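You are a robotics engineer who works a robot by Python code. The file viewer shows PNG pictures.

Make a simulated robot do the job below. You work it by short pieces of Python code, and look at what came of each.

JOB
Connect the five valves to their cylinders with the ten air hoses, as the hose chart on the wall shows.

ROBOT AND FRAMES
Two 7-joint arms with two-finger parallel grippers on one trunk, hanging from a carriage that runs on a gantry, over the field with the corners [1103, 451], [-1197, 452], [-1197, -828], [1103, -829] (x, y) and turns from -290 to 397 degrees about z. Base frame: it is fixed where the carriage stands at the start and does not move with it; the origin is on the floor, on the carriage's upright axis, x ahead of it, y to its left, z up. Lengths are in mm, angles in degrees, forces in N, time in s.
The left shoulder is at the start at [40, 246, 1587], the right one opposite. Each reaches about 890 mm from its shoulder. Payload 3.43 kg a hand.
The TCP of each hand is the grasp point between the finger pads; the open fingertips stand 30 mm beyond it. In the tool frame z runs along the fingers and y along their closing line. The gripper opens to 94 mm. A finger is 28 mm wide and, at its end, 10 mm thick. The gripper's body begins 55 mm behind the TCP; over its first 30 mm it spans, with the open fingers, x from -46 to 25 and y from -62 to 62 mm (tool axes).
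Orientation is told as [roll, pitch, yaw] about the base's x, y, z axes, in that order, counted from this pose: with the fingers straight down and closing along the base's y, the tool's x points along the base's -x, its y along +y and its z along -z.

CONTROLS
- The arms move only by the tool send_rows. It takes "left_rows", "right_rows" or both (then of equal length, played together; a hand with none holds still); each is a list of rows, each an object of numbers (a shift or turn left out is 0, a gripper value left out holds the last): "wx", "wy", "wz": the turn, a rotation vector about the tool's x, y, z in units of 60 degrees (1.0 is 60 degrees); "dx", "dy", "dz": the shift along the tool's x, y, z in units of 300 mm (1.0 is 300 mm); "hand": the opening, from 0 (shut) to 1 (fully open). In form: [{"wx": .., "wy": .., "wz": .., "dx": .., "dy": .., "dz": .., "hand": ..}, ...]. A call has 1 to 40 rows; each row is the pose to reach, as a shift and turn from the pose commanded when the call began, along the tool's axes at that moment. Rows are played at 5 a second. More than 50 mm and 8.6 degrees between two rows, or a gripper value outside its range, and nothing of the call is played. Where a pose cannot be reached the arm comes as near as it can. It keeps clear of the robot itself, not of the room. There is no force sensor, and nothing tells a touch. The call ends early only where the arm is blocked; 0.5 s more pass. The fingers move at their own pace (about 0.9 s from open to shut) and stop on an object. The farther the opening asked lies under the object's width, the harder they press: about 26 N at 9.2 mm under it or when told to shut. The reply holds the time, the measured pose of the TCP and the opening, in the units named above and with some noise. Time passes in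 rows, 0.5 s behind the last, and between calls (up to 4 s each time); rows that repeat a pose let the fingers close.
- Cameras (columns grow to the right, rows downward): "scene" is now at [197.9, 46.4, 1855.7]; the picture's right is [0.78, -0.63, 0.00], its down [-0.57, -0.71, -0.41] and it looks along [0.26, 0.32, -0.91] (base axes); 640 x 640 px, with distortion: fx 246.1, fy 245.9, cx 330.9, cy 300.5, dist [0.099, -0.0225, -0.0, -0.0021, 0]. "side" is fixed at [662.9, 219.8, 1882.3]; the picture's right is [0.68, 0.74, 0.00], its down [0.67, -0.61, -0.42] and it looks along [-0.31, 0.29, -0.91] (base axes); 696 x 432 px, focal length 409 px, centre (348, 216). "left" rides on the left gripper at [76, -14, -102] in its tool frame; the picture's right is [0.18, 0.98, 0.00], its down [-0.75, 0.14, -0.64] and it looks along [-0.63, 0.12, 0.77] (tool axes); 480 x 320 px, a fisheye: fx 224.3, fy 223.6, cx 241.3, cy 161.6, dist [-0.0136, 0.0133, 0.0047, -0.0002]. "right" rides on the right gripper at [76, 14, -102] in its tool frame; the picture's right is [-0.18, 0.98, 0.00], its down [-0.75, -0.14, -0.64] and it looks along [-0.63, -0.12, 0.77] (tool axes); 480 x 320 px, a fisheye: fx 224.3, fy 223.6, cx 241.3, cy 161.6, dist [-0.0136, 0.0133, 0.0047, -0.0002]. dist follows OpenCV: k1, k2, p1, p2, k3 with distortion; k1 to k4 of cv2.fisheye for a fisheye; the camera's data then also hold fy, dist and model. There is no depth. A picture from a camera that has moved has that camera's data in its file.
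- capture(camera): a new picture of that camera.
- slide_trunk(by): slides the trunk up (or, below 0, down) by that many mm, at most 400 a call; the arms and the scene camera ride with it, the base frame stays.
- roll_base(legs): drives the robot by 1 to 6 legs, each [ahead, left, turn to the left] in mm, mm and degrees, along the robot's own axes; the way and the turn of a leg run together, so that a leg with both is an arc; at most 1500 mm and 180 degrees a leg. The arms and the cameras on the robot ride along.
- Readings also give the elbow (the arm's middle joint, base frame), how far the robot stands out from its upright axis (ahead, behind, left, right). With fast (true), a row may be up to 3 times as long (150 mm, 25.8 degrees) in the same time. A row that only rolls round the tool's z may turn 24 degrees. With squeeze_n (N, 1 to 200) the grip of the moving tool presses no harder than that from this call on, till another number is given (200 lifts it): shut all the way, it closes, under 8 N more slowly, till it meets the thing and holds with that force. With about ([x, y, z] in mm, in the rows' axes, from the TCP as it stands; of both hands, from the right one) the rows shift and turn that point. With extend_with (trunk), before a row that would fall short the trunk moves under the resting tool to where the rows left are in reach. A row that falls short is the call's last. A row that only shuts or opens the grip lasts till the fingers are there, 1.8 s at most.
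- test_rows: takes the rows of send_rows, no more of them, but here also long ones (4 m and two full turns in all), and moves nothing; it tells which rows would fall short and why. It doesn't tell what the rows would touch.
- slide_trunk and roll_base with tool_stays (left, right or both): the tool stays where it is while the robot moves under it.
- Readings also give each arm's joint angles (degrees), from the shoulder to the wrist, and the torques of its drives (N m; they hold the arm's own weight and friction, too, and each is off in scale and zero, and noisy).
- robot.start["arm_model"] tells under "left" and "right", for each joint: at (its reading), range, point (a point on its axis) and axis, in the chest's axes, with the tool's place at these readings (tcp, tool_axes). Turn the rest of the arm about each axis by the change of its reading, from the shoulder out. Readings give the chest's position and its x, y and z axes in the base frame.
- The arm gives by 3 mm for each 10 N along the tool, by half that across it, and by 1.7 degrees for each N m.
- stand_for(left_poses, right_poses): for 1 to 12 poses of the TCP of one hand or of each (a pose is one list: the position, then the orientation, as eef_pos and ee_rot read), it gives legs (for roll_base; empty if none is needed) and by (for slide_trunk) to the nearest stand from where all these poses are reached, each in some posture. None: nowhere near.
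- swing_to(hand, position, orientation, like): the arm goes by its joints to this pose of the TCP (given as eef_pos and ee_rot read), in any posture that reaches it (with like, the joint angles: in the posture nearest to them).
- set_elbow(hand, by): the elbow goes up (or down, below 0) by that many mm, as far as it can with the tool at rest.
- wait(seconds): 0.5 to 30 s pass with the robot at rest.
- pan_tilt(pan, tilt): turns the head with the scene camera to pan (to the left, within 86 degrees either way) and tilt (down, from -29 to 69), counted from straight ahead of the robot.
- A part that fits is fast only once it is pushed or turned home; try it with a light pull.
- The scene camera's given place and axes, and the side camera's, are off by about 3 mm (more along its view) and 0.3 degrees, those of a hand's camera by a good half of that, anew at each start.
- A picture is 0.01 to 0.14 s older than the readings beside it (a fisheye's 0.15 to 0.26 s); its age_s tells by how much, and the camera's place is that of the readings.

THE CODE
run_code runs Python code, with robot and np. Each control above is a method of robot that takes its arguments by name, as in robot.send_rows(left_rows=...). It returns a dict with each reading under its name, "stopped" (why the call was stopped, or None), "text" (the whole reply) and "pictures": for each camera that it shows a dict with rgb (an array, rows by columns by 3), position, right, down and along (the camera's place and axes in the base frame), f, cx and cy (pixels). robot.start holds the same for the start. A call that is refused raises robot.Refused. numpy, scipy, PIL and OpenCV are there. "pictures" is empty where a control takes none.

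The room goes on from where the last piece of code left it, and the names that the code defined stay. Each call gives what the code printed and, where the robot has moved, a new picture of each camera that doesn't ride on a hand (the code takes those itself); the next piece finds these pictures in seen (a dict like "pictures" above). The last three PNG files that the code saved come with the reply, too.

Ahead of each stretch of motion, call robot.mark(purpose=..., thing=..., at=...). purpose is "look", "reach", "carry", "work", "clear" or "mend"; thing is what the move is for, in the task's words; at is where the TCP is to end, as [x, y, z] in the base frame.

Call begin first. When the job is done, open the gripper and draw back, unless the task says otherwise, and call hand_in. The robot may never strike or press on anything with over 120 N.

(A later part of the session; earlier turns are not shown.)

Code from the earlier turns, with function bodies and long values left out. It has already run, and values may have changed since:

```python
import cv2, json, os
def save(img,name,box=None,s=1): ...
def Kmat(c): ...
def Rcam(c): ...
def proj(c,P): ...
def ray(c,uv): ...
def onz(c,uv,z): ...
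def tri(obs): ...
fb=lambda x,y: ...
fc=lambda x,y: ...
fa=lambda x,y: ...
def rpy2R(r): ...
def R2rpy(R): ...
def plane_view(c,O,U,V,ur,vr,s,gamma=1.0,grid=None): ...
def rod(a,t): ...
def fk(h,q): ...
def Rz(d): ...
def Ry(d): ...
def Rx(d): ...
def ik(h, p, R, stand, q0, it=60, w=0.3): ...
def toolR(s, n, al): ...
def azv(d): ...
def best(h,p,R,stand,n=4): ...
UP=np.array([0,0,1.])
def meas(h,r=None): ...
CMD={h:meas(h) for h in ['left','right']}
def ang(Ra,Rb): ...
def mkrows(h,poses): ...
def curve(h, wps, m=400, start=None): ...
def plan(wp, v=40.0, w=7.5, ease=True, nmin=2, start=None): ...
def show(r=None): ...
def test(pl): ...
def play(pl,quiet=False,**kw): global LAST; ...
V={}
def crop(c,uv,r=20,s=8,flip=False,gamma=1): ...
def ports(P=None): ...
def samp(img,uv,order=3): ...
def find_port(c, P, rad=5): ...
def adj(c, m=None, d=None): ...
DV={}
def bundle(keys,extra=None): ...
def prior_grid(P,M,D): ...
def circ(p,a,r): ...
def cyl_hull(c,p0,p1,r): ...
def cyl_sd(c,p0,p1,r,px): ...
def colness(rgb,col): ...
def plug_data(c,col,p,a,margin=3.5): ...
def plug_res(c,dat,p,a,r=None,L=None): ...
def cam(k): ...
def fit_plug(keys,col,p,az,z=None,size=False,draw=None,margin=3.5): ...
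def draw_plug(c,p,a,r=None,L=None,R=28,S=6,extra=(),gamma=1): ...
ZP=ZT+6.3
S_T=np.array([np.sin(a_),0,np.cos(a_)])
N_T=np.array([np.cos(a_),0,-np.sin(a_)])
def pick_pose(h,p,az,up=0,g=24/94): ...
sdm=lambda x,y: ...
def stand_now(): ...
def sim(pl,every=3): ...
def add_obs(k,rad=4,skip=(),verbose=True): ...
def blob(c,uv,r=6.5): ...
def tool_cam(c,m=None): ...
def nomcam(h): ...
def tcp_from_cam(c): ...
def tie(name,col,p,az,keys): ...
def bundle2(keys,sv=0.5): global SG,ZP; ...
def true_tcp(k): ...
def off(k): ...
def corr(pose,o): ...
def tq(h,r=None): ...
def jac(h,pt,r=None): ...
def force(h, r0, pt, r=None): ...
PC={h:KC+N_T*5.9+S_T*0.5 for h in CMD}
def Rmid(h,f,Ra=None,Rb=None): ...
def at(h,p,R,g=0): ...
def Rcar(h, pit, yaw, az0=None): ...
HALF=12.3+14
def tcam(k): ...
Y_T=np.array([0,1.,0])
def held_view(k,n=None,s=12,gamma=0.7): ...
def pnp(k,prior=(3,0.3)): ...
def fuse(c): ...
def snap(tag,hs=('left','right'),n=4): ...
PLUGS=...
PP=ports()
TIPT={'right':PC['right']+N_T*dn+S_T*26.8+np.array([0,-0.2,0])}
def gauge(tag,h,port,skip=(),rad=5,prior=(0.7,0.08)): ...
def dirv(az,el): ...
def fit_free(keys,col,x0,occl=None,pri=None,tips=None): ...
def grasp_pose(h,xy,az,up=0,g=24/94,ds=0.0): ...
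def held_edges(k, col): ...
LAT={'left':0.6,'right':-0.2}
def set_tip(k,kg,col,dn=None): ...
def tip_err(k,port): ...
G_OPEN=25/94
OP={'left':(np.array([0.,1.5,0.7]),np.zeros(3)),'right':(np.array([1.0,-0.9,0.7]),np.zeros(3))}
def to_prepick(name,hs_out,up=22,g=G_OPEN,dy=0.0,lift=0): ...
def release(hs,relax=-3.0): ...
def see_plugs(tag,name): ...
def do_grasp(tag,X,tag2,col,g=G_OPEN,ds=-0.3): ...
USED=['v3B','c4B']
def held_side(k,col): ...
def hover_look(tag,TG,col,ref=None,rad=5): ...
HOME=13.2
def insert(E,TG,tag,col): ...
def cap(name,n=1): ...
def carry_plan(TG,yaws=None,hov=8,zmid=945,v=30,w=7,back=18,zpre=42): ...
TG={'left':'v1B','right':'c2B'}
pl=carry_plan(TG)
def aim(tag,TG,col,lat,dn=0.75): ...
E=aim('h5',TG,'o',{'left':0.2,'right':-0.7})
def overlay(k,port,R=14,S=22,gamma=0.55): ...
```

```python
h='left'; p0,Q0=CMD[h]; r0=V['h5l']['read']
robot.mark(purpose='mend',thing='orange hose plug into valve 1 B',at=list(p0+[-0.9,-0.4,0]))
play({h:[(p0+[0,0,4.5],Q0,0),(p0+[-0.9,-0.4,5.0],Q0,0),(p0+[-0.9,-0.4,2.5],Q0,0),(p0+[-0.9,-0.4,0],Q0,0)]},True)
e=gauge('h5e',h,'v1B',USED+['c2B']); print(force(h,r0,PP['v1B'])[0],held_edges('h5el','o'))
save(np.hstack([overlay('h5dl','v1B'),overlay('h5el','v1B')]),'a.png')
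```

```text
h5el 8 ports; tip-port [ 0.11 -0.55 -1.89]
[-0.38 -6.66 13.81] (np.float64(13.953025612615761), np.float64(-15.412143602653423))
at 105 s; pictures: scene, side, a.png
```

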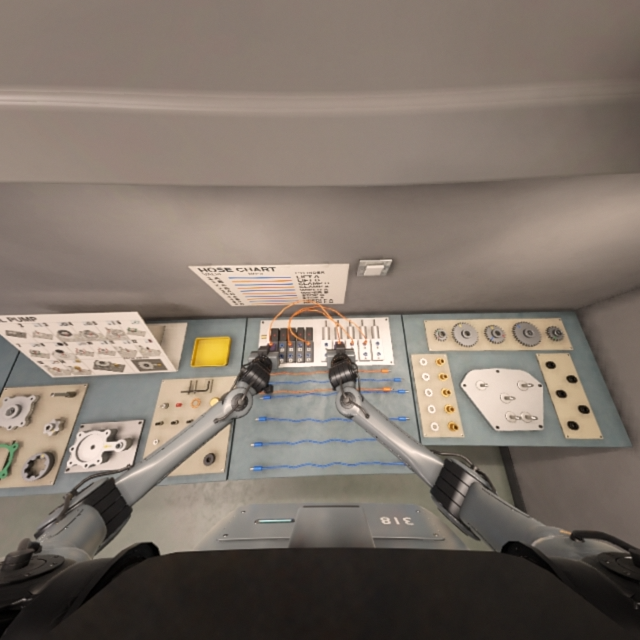

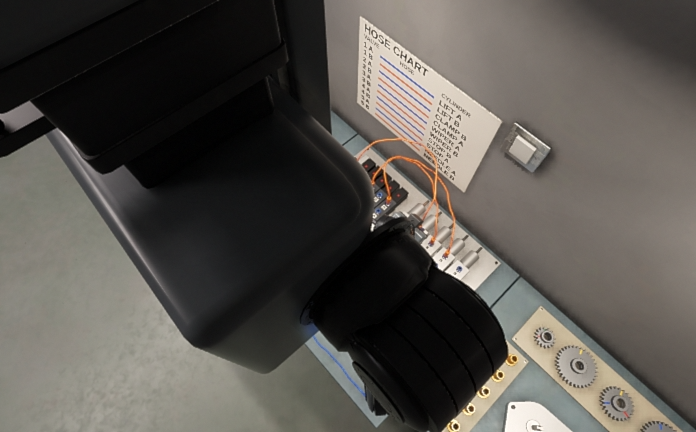

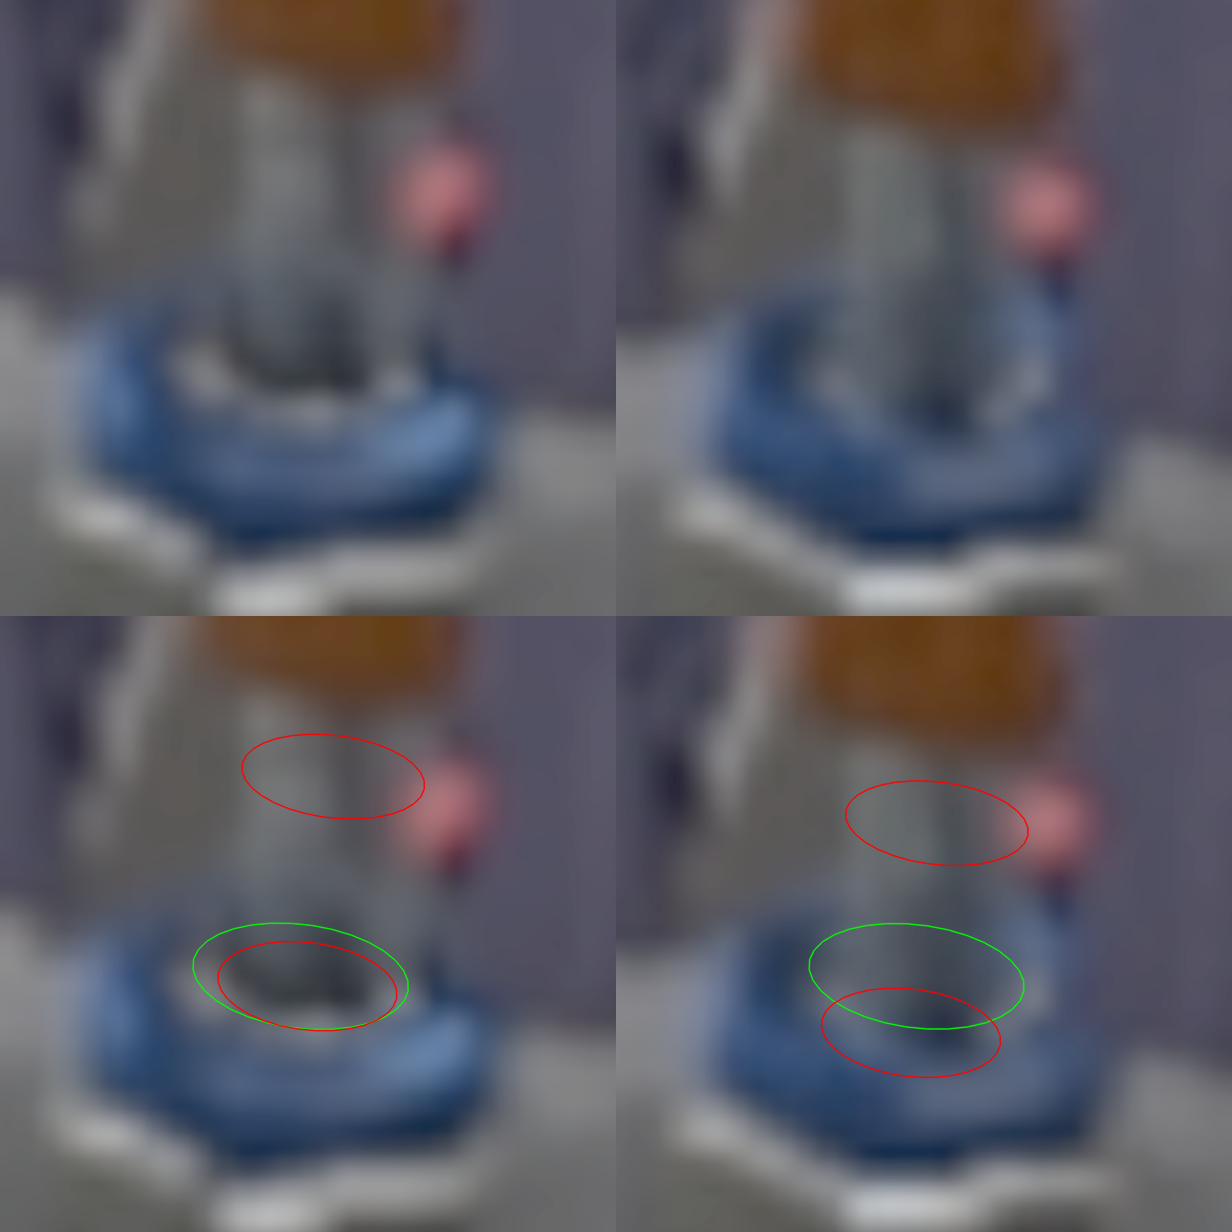

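```python
snap('h5f',('left',),10); add_obs('h5fl',5,skip=USED+['v1B']); DV['h5fl']=pnp('h5fl',(0.7,0.08))[0]; print(tip_err('h5fl','v1B'))
ims=[]
for k,port in [('j1l','v3B'),('h4al','v5B'),('h5dl','v1B'),('h5fl','v1B')]:
    c=cam(k); ims.append(plane_view(c,PP[port],[1,0,0],[0,0,1],(-10,10),(-9,17),18,0.5,2))
a=np.hstack(ims); ims=[]
for k,port in [('h2l','v3B'),('h4l','v5B'),('h5l','v1B'),('h5fl','v1B')]:
    ims.append(plane_view(tcam(k),PC['left'],-Y_T,-S_T,(-10,10),(-34,-8),18,0.5,2))
save(np.vstack([a,np.hstack(ims)]),'a.png')
for k in ['h5l','h5dl','h5fl']: print(k,true_tcp(k)[0],V[k]['cmd'][0],V[k]['tcp'][0],np.degrees(off(k)[1]),tq('left',V[k]['read']))
```

```text
h5fl ['v1A 0.3 0.3 (88)', 'c1B -0.5 -0.1 (69)', 'v2A 0.6 0.5 (89)', 'v2B 0.7 -0.1 (98)', 'v3A 0.5 0.2 (105)', 'v4A 0.3 0.2 (114)', 'v4B 0.0 -0.5 (81)', 'v5A 0.1 0.2 (104)']
[ 0.11 -0.55 -1.89]
h5l [211.8  644.48 892.84] [211.82 644.27 893.85] [211.9 644.8 892.2] [-0.03 -0.23 -0.24] [ 5.26  5.4   3.83  8.6   0.7   0.37 -0.05]
h5dl [212.02 645.14 883.08] [211.81 644.86 879.31] [212.5 645.  883.3] [ 0.38 -0.34  0.1 ] [ 3.67  4.46  2.53  4.63 -0.1   0.02 -0.1 ]
h5fl [211.77 644.45 881.87] [210.91 644.46 879.31] [212.4 644.6 882.9] [ 0.07 -0.4  -0.19] [ 4.38  4.31  3.24  4.6   0.33  0.07 -0.11]
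at 105 s; pictures: a.png
```

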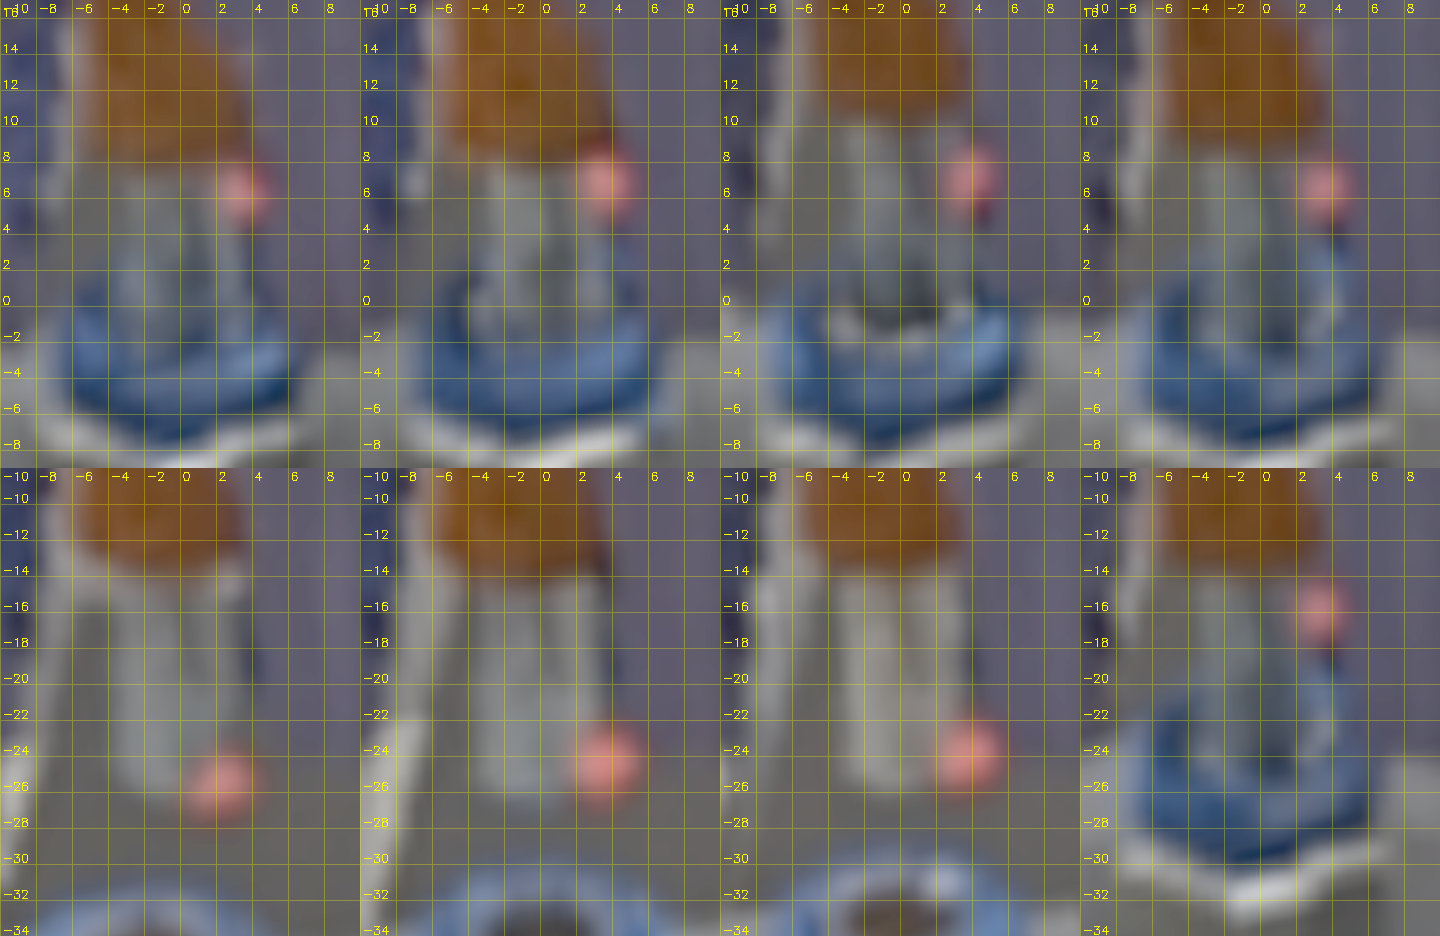

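```python
p0,Q0=CMD[h]
robot.mark(purpose='work',thing='orange hose plugs home in valve 1 B and LIFT B',at=list(p0+[0,0,-11]))
play({h:[(p0+[0.3,0.2,-1.5],Q0,0),(p0+[0.4,0.3,-3],Q0,0)]},True)
e=gauge('h5g',h,'v1B',USED+['c2B']); print(force(h,r0,PP['v1B'])[0],held_edges('h5gl','o'))
save(np.hstack([overlay('h5fl','v1B'),overlay('h5gl','v1B')]),'a.png')
```

```text
h5gl 7 ports; tip-port [ 0.08 -0.56 -5.93]
[-0.84 -6.    8.28] (np.float64(14.214005147702341), np.float64(-15.41432568444953))
at 105 s; pictures: scene, side, a.png
```

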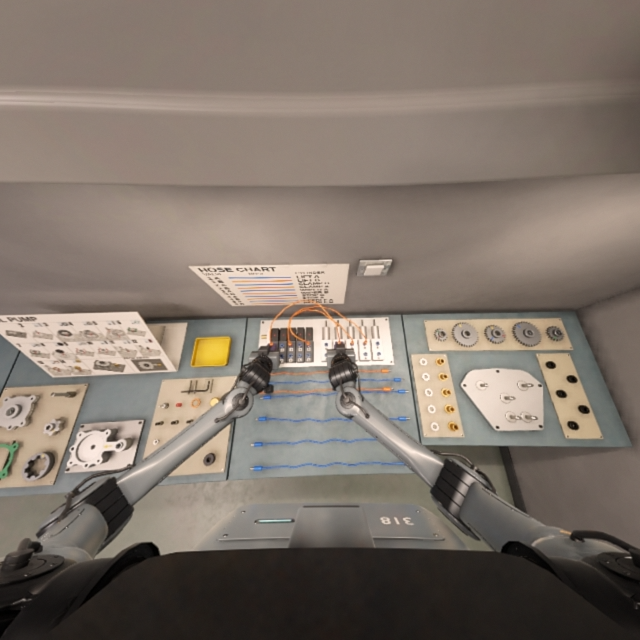

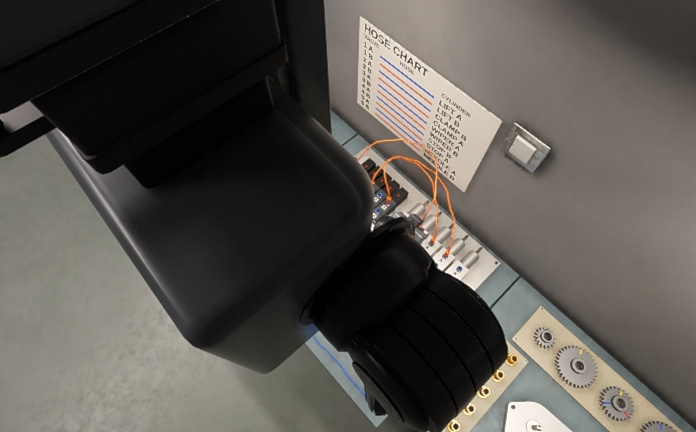

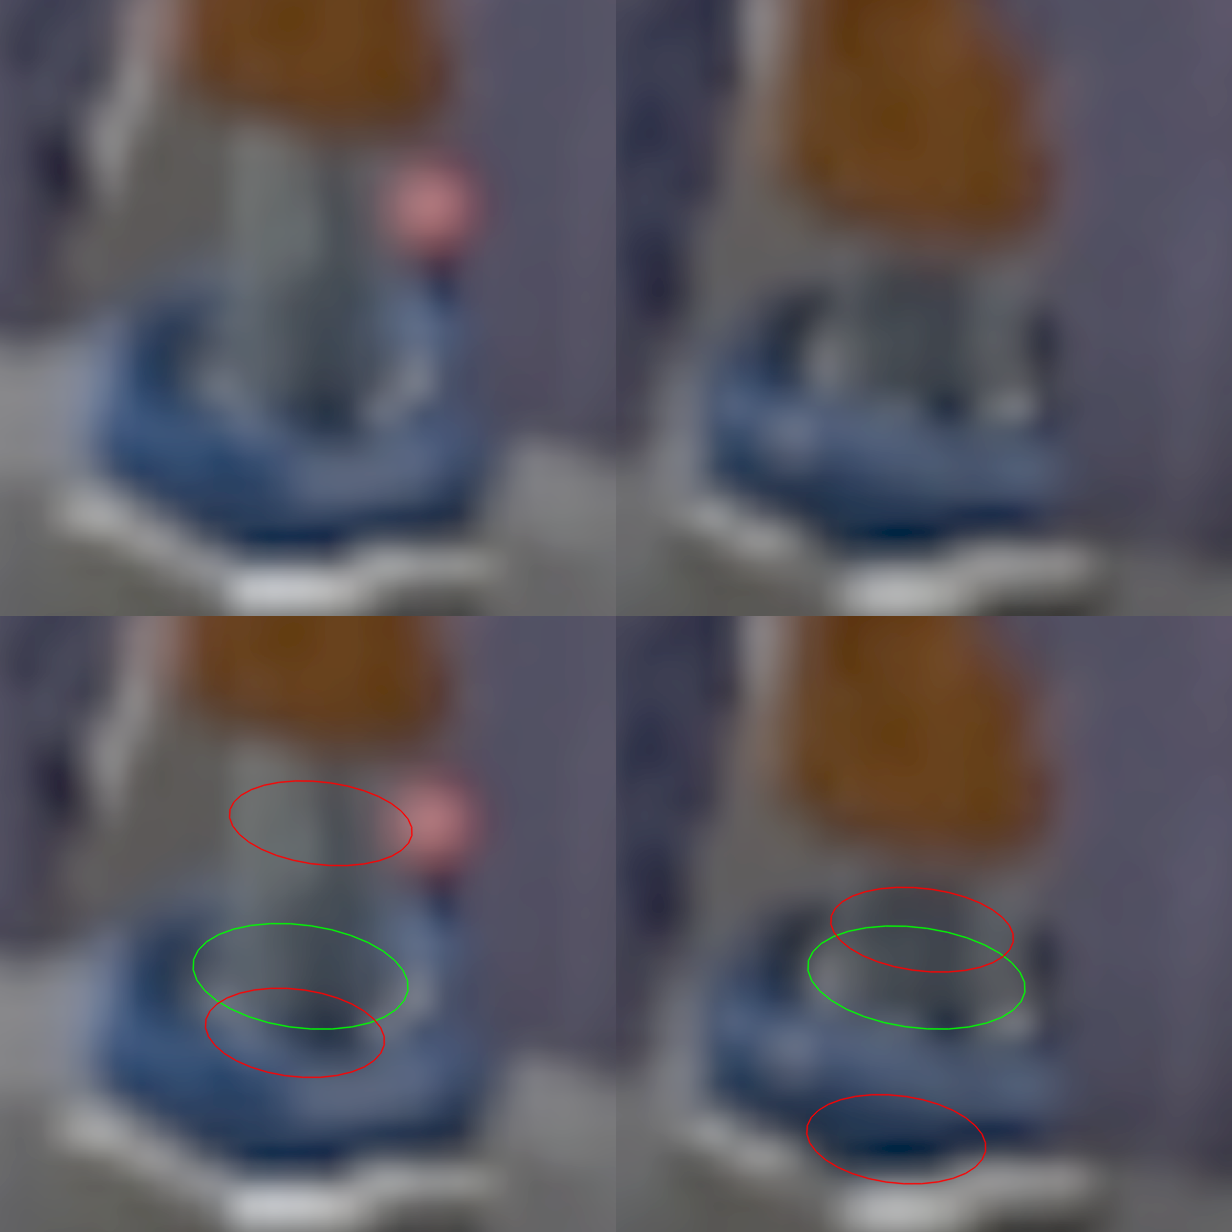

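```python
def push_home(e,TG,tag,col,r0,lag):
    hs=list(e); sk=USED+list(TG.values())
    ph={h:CMD[h][0]+[0,0,-HOME-e[h][2]+lag[h]] for h in hs}
    play(plan({h:[(ph[h]+[0,0,-4.5],CMD[h][1],0)] for h in hs},v=4.5),True)
    for h in hs: gauge(tag+'b',h,TG[h],sk); print('   F',force(h,r0,PP[TG[h]])[0])
    play(plan({h:[(ph[h]+[0,0,3.8],CMD[h][1],0)] for h in hs},v=6),True)
    for h in hs: e[h]=gauge(tag+'c',h,TG[h],sk); print('   F',force(h,r0,PP[TG[h]])[0],'edges',np.round(held_edges(tag+'c'+h[0],col),2))
    ok=all(e[h][2]<-12.2 for h in hs); show(); print('ok',ok)
    save(np.hstack([held_view(tag+s+h[0],s=10) for h in hs for s in 'abc' if tag+s+h[0] in V]),'a.png')
    return ok
ok=push_home({'left':e,'right':tip_err('h5ar','c2B')},TG,'h5','o',r0,{'left':2.2,'right':1.2})
sc_=cap('scene',5)
save(sc_['rgb'],'b.png',(220,280,440,480),5)
```

```text
h5bl 8 ports; tip-port [  0.12  -0.49 -12.69]
   F [-0.72 -8.26 17.58]
h5br 10 ports; tip-port [  0.02  -0.24 -12.99]
   F [ 1.24 -2.61 15.81]
h5cl 8 ports; tip-port [  0.19  -0.57 -12.58]
   F [ 1.15 -2.9  -3.2 ] edges [ 13.69 -15.44]
h5cr 10 ports; tip-port [  0.06  -0.24 -13.06]
   F [-2.75  2.42 -2.76] edges [ 14.27 -15.26]
left pos [211.1 644.8 871.9] meas-cmd [-0.21  0.04 -3.14] rot [-0.4  -0.25 -0.17] w 10.3 q [ -5.  33. -49.  88.  16. -38.  47.]
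right pos [465.9 644.4 871.8] meas-cmd [ 0.16 -0.59 -1.72] rot [0.2  0.08 0.46] w 10.5 q [ -3.   6. -52.  74.  33. -39.  23.]
t 107.6 chest [423.0, 265.8, 1524.6] stopped None
ok True
at 108 s; pictures: scene, side, a.png, b.png
```

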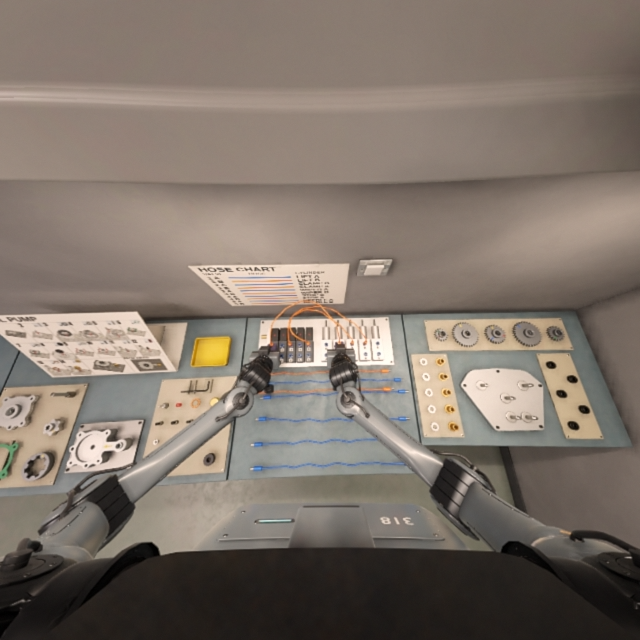

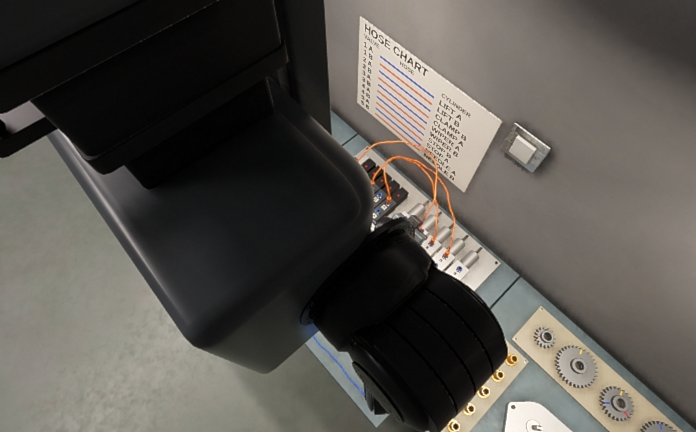

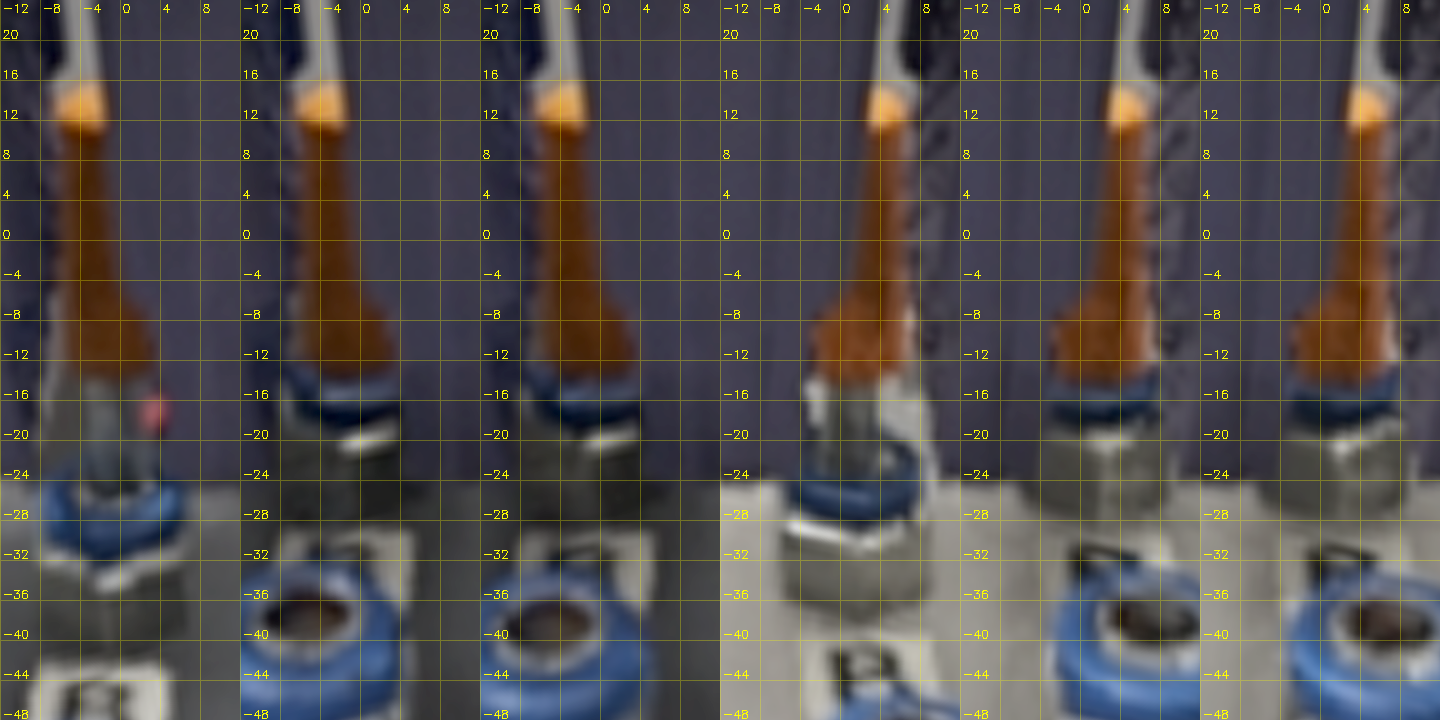

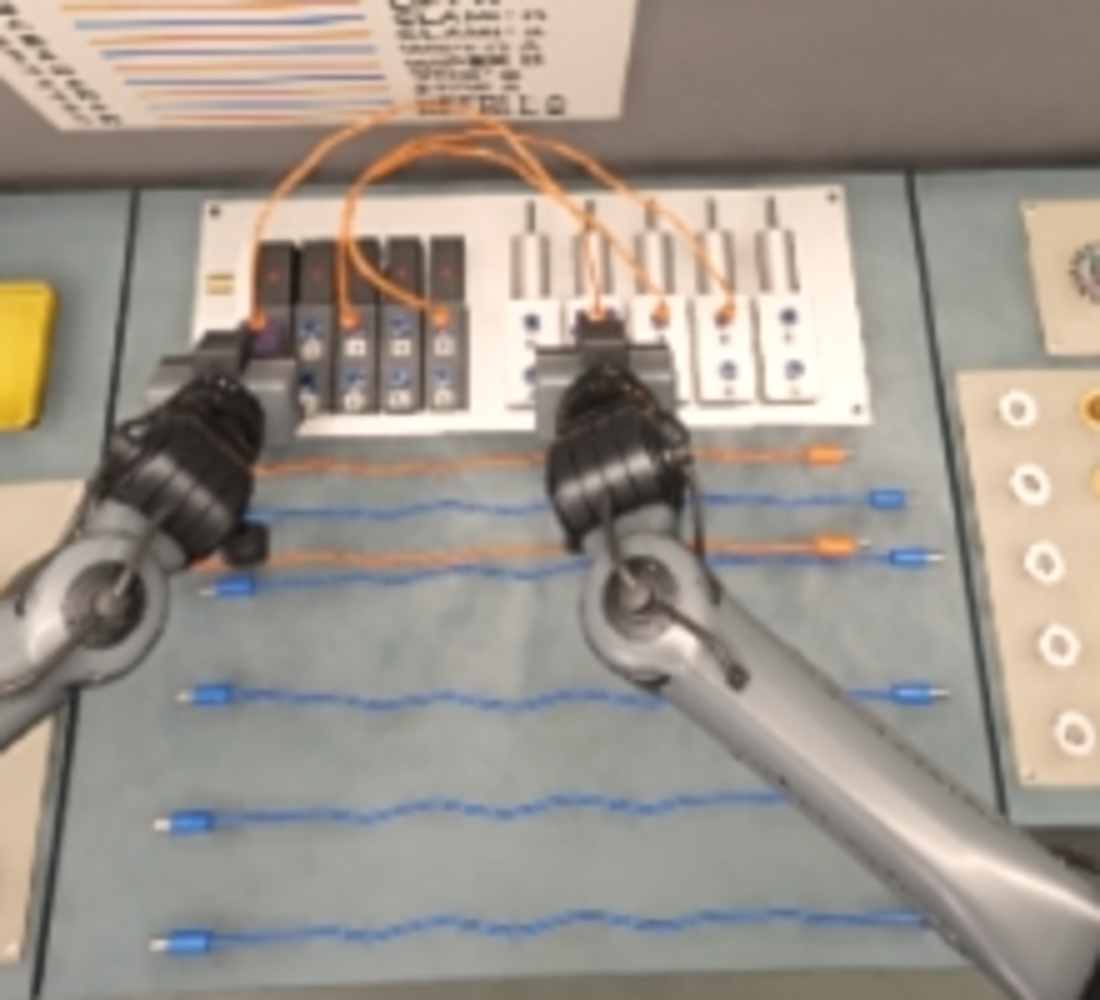

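```python
USED+=['v1B','c2B']
t=tcam('p1l')
for uv in [(253,393),(200,492),(213,516),(811,460),(849,550),(838,568),(140,690),(885,700)]:
    d=ray(t,(uv[0]/2.2,uv[1]/2.2)); print(uv,t['position']+d*(25-t['position'][0])/d[0])
save(np.vstack([plane_view(cam('k1l'),[0,0,z],[1,0,0],[0,1,0],(160,440),(580,640),5,0.8,10) for z in (787,832)]+[plane_view(cam('k1r'),[0,0,z],[1,0,0],[0,1,0],(400,680),(580,640),5,0.8,10) for z in (787,832)]),'a.png')
def to_prepick(name,hs_out,up=22,g=G_OPEN,sw=0.0,gout=G_OPEN,zm=885,dy=(0,0),back=None):
    wp={}
    for i,h in enumerate(CMD):
        sg=1 if h=='left' else -1; xy=np.array(PLUGS[name+('L' if h=='left' else 'R')])+[0,dy[i]]; az=180-sw if h=='left' else sw
        p0,Q0=CMD[h]; end=corr(grasp_pose(h,xy,az,up,g,1.3),OP[h]); c0=p0+Q0@PC[h]; c1=np.r_[xy,ZP+up]
        out=-Q0[:,2]*30 if back is None or h not in back else np.array(back[h],float)
        w1=(p0+out,Q0,gout); c0=c0+out
        m=c0+(c1-c0)*0.7; m[2]=zm; m[1]=min(m[1],560)
        wp[h]=[w1,at(h,m,Rcar(h,50,26-sw),g),end]
    return plan(wp,v=35,w=7.5)
pl=to_prepick('o1',['left','right'],sw=12,g=24/94); r=test(pl)
for h in pl:
    for p,R,g in pl[h][::2]:
        pts=np.array([[x,y,z] for x in (-46,25) for y in (-48,48) for z in (-55,-85)]+[[x,y,30] for x in (-14,14) for y in (-22,22)]+[[100,y,z] for y in (-35,35) for z in (-125,-85)])@R.T+p
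        m=(pts[:,1]>600)&(pts[:,0]>175)&(pts[:,0]<640)
        print(h,p.round(),'lowest over blocks',pts[m,2].min().round() if m.any() else None)
```

```text
(253, 393) [ 25.   -44.59 -57.98]
(200, 492) [ 25.   -45.19 -75.83]
(213, 516) [ 25.   -42.08 -78.6 ]
(811, 460) [ 25.    45.37 -57.84]
(849, 550) [ 25.    45.73 -76.  ]
(838, 568) [ 25.    41.94 -78.91]
(140, 690) [  25.    -43.4  -101.18]
(885, 700) [  25.     43.17 -100.1 ]
22 rows: every row is in reach
left [211. 640. 882.] lowest over blocks 850.0
left [205. 601. 904.] lowest over blocks 871.0
left [193. 584. 908.] lowest over blocks 886.0
left [181. 574. 910.] lowest over blocks None
left [171. 567. 912.] lowest over blocks None
left [162. 562. 912.] lowest over blocks None
left [154. 559. 913.] lowest over blocks 965.0
left [150. 559. 905.] lowest over blocks 948.0
left [150. 559. 884.] lowest over blocks 913.0
left [151. 561. 858.] lowest over blocks 939.0
left [152. 563. 834.] lowest over blocks 887.0
right [466. 640. 881.] lowest over blocks 848.0
right [478. 601. 903.] lowest over blocks 870.0
right [503. 584. 907.] lowest over blocks 885.0
right [526. 574. 910.] lowest over blocks 887.0
right [548. 567. 911.] lowest over blocks 977.0
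right [571. 562. 912.] lowest over blocks 972.0
right [592. 559. 913.] lowest over blocks 965.0
right [607. 559. 905.] lowest over blocks 948.0
right [616. 559. 884.] lowest over blocks 913.0
right [622. 562. 858.] lowest over blocks 870.0
right [626. 565. 834.] lowest over blocks 887.0
at 108 s; pictures: scene, side, a.png
```

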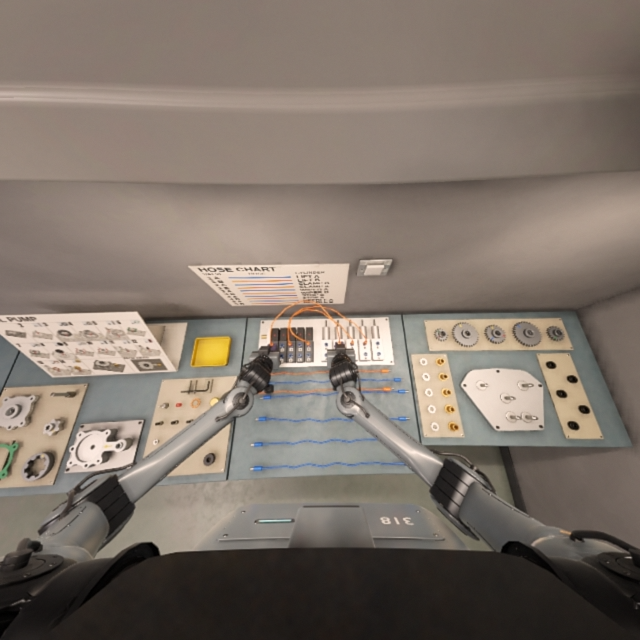

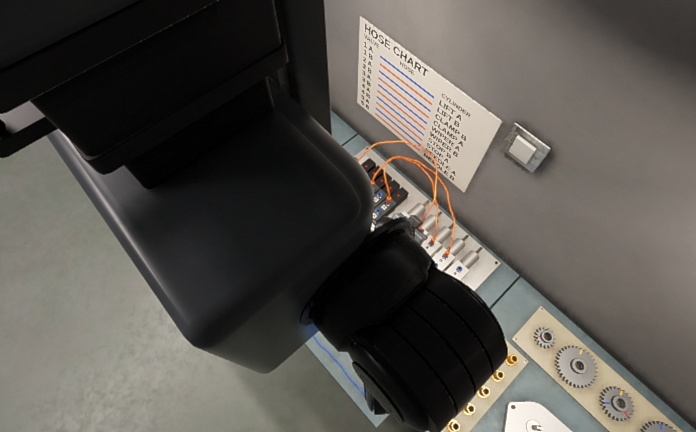

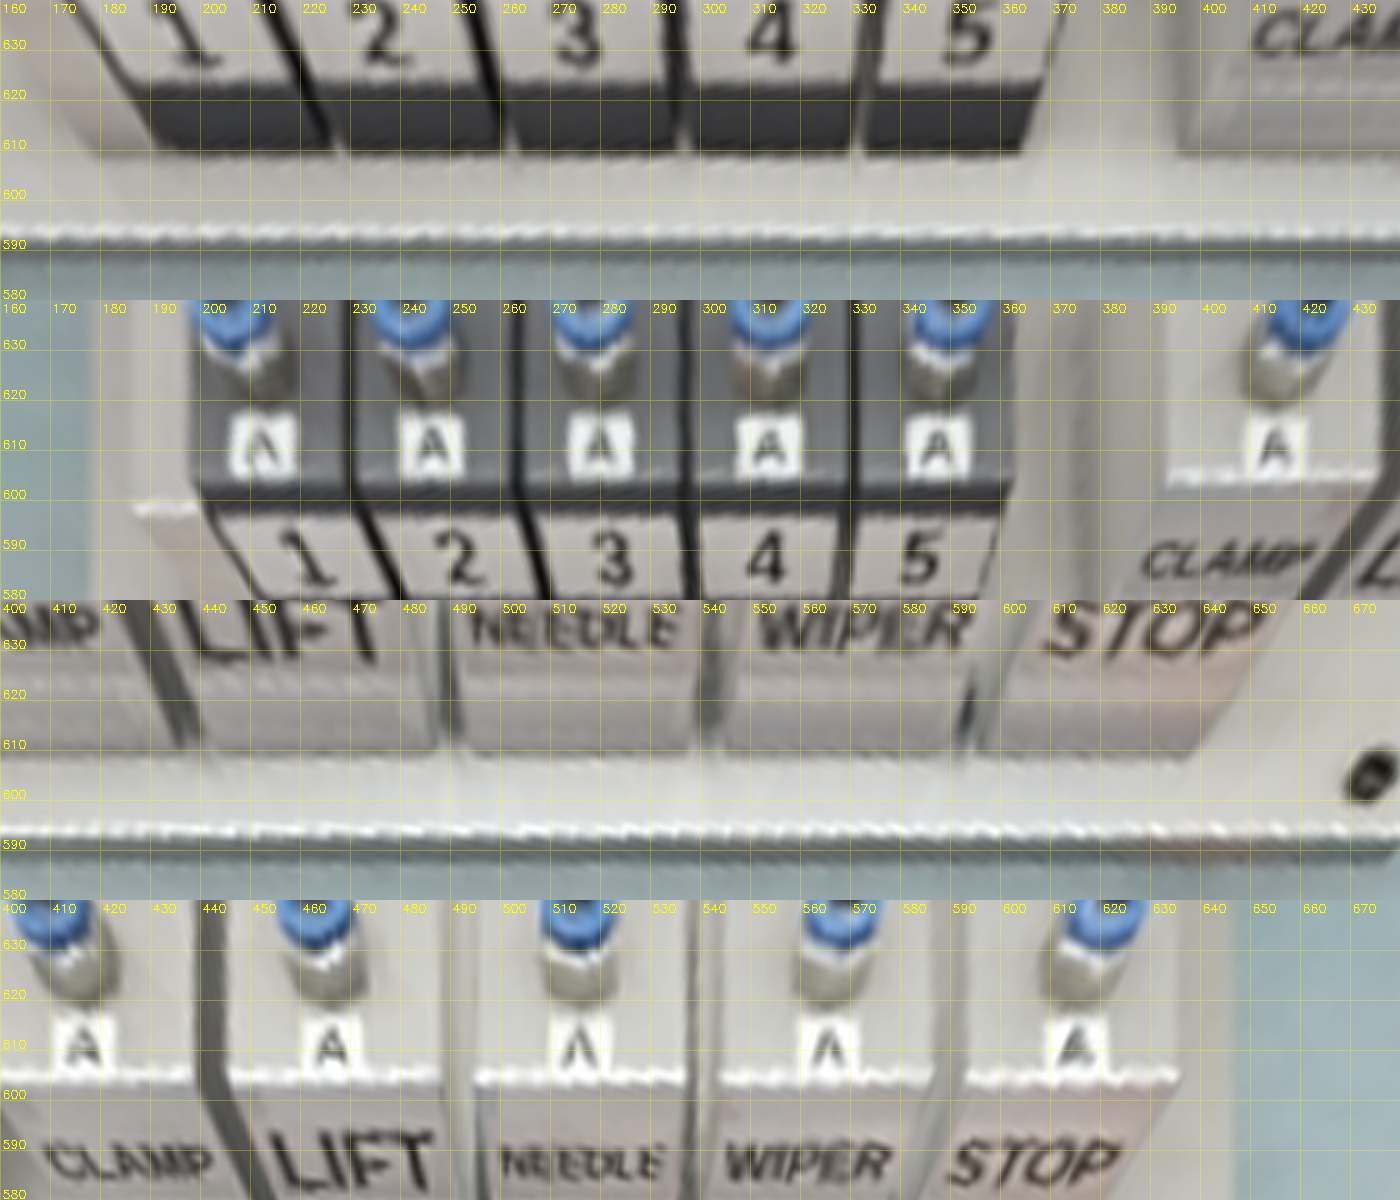

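```python
pl=to_prepick('o1',['left','right'],sw=12,g=23/94,dy=(-1.5,-1.5)); r=test(pl); assert 'every row' in r['text']
robot.mark(purpose='clear',thing='orange hose plugs in valve 1 B and LIFT B',at=list(pl['right'][1][0]))
release(['left','right'])
robot.mark(purpose='reach',thing='orange hose for valve 4 B and STOP A',at=[626,565,809])
play(pl)
X=see_plugs('q5','o1')
```

```text
22 rows: every row is in reach
left pos [150.9 564.6 830. ] meas-cmd [-0.99  2.37 -0.6 ] rot [0.19 0.06 0.05] w 23.1 q [ 24.  13. -84.  47. -56. -88.  26.]
right pos [624.8 563.6 828.9] meas-cmd [-1.77 -1.   -1.7 ] rot [ 0.32 -0.14  0.11] w 23.4 q [ 23.   4. -84.  44. -35. -93.   6.]
t 113.7 chest [425.0, 265.6, 1524.4] stopped None
q5l [136.42 569.34 786.89 180.67   6.31  24.92] 0.1 vs [136.5 568.5] off [-0.77  2.25 -0.39] [0.17 0.09 0.04]
q5r [641.76 569.99 786.89   0.01   6.19  25.14] 0.08 vs [643.  568.5] off [-1.42 -0.72 -1.42] [ 0.32 -0.15  0.12]
at 114 s; pictures: scene, side, a.png
```

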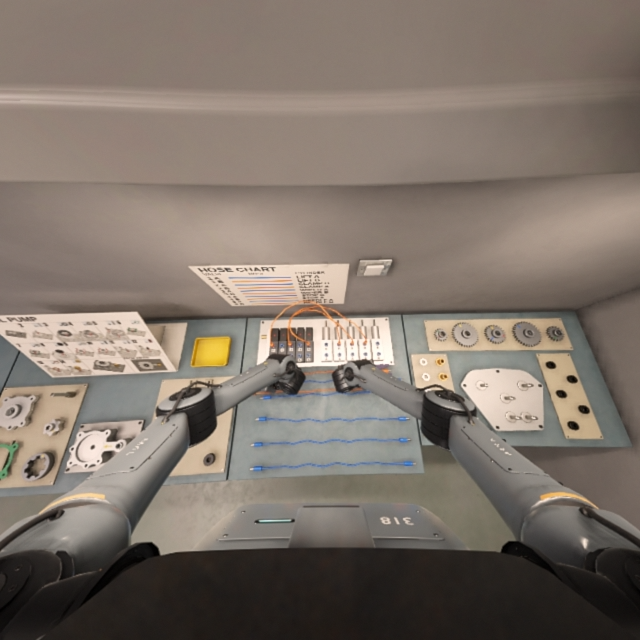

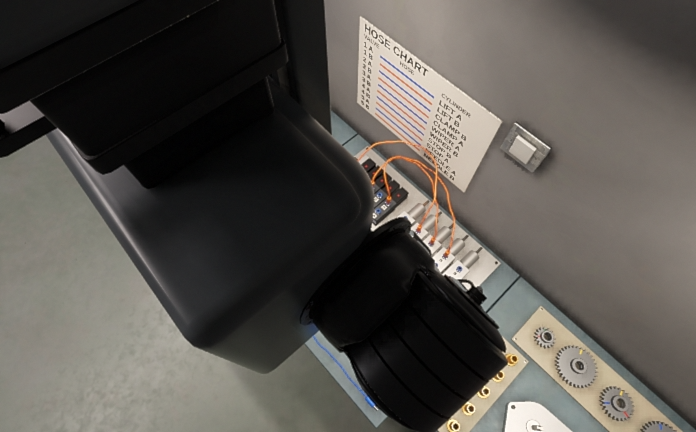

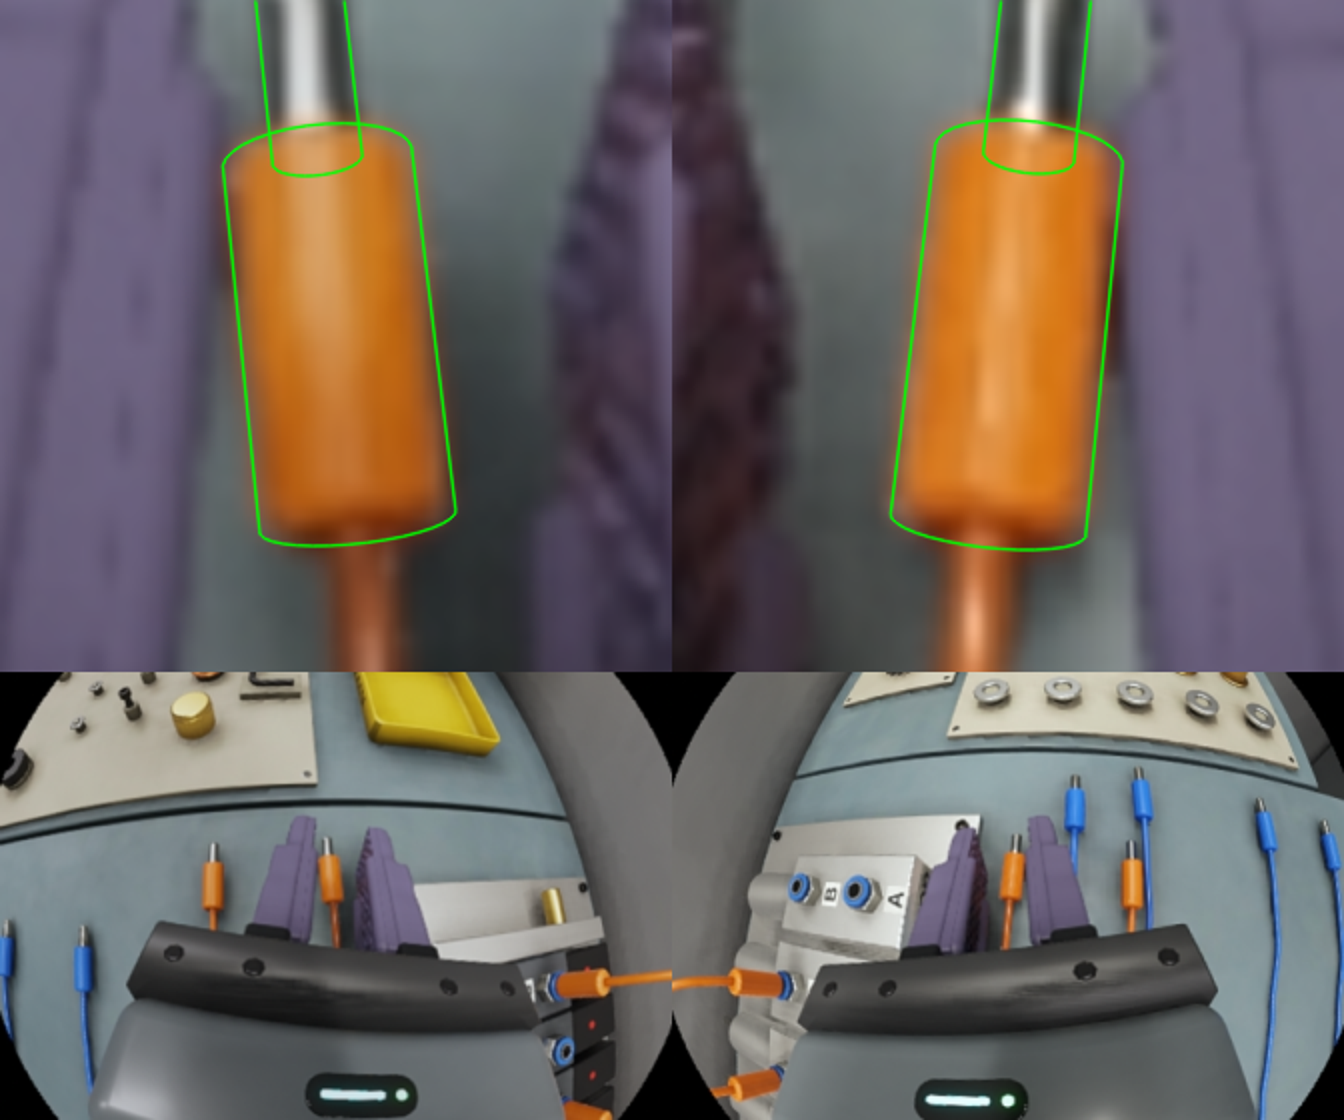

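```python
X['left'][3]=168; X['right'][3]=12; X['left'][1]-=1.5; X['right'][1]-=1.5+1.7
ok=do_grasp('q5',X,'g5','o',g=23/94,ds=1.0)
save(np.hstack([held_view(k) for k in ['g4l','g5l','g4r','g5r']]),'a.png')
```

```text
left pos [153.4 564.6 808.6] meas-cmd [0.51 2.35 0.  ] rot [0.19 0.18 0.04] w 10.7 q [ 25.   9. -90.  39. -49. -82.  22.]
right pos [626.6 565.2 808.4] meas-cmd [-0.88  1.02  0.1 ] rot [ 0.27 -0.16  0.04] w 10.3 q [ 24.  -0. -89.  33. -30. -86.   3.]
t 115.7 chest [424.9, 266.1, 1524.4] stopped None
left force [ 1.77 -1.52  9.72] dq6 1.24 tcp z 808.72 edges [ 15.47 -15.3 ]
right force [-0.98  0.43  4.52] dq6 0.65 tcp z 808.84 edges [ 13.22 -15.23]
at 116 s; pictures: scene, side, a.png
```

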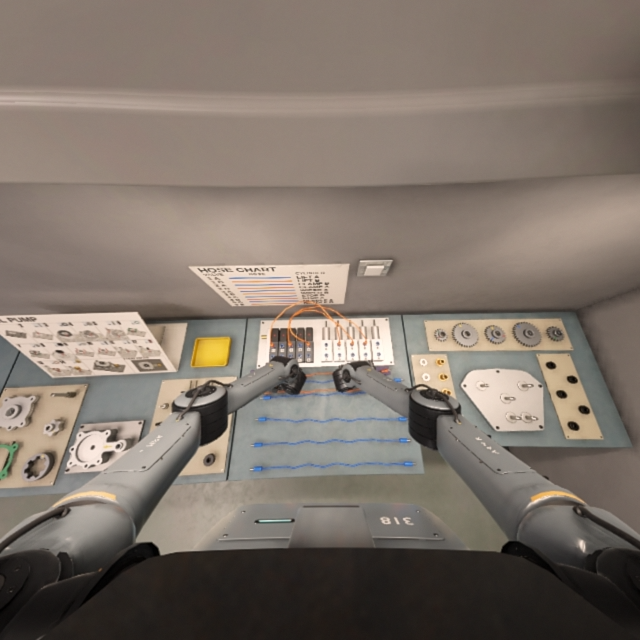

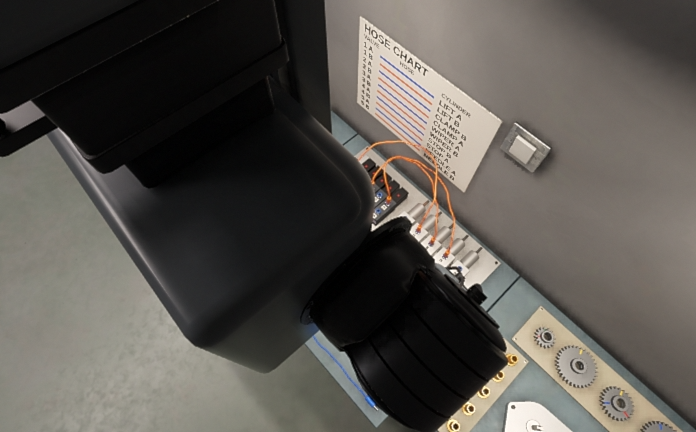

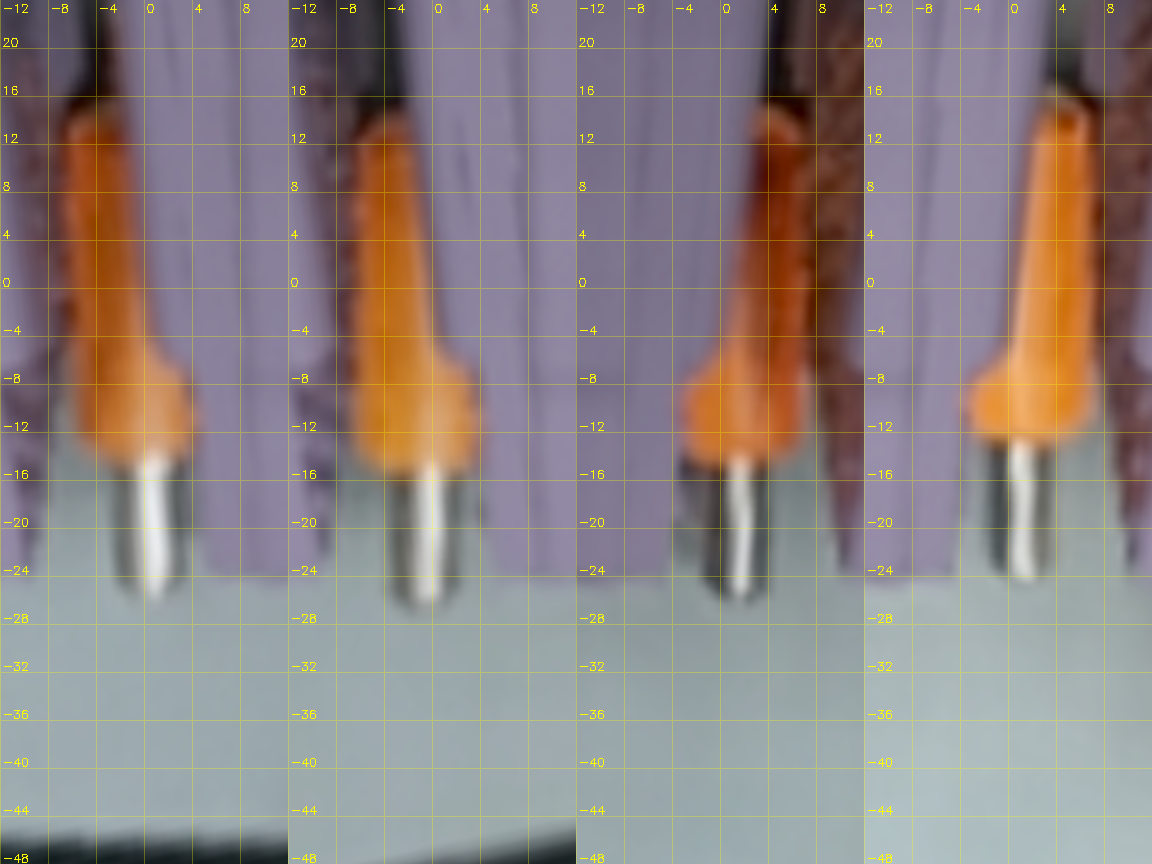

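```python
def carry_plan(TG,yaws=None,hov=8,zmid=935,v=30,w=7,back=18,zpre=36,sw=0,ymid=None,ym=33):
    wp={}
    for h in TG:
        sg=1 if h=='left' else -1; p0,Q0=CMD[h]; c0=p0+Q0@PC[h]; P=PP[TG[h]]; yw=(yaws or {}).get(h,90)
        m=c0+(P-c0)*[0.45,0.45,0]; m[2]=zmid; m[1]=min(m[1],ymid or 575)
        R3=Rcar(h,86,yw*0.9-sw*0.1); n3=R3@N_T; n3[2]=0
        wp[h]=[at(h,c0+[sg*10,-2,26],Rcar(h,13,-sw)),at(h,m,Rcar(h,58,ym*yw/90-sw*0.6)),at(h,P+n3*back+[-sg*3,0,HALF+zpre],R3),at(h,P+[0,0,HALF+hov],Rcar(h,90,yw))]
    return plan(wp,v=v,w=w)
TG={'left':'v4B','right':'c5A'}
pl=carry_plan(TG,sw=12); r=test(pl); assert 'every row' in r['text']
robot.mark(purpose='carry',thing='orange hose to valve 4 B and STOP A',at=[616,605,872])
play(pl)
E=hover_look('h6',TG,'o','g5')
```

```text
23 rows: every row is in reach
left pos [312.7 644.6 894. ] meas-cmd [-1.16  0.35  0.15] rot [ 0.1  -0.08 -0.06] w 10.6 q [  3.  25. -63.  87.  29. -48.  44.]
right pos [617.4 603.2 893.3] meas-cmd [ 1.42 -0.97 -0.55] rot [ 0.2  -0.08  0.04] w 10.7 q [-28.  -3.  -8.  95.   9. -32.  -5.]
t 120.8 chest [423.1, 265.7, 1525.9] stopped None
h6l front 14.89 back -14.62 len 29.51 dn 0.60
  ports 10 rms 0.14 dv [ 0.31  0.88 -0.85  0.02 -0.01 -0.  ] side -6.98 tip-port [0.17 0.74 7.92] axis [0.12 0.11] w 10.6
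h6r front 12.83 back -16.89 len 29.72 dn 0.60
  ports 6 rms 0.17 dv [ 0.45 -0.2   0.39  0.01  0.07 -0.09] side 6.68 tip-port [ 2.48 -1.52 10.74] axis [0.03 0.15] w 10.7
at 122 s; pictures: scene, side, a.png, b.png
```

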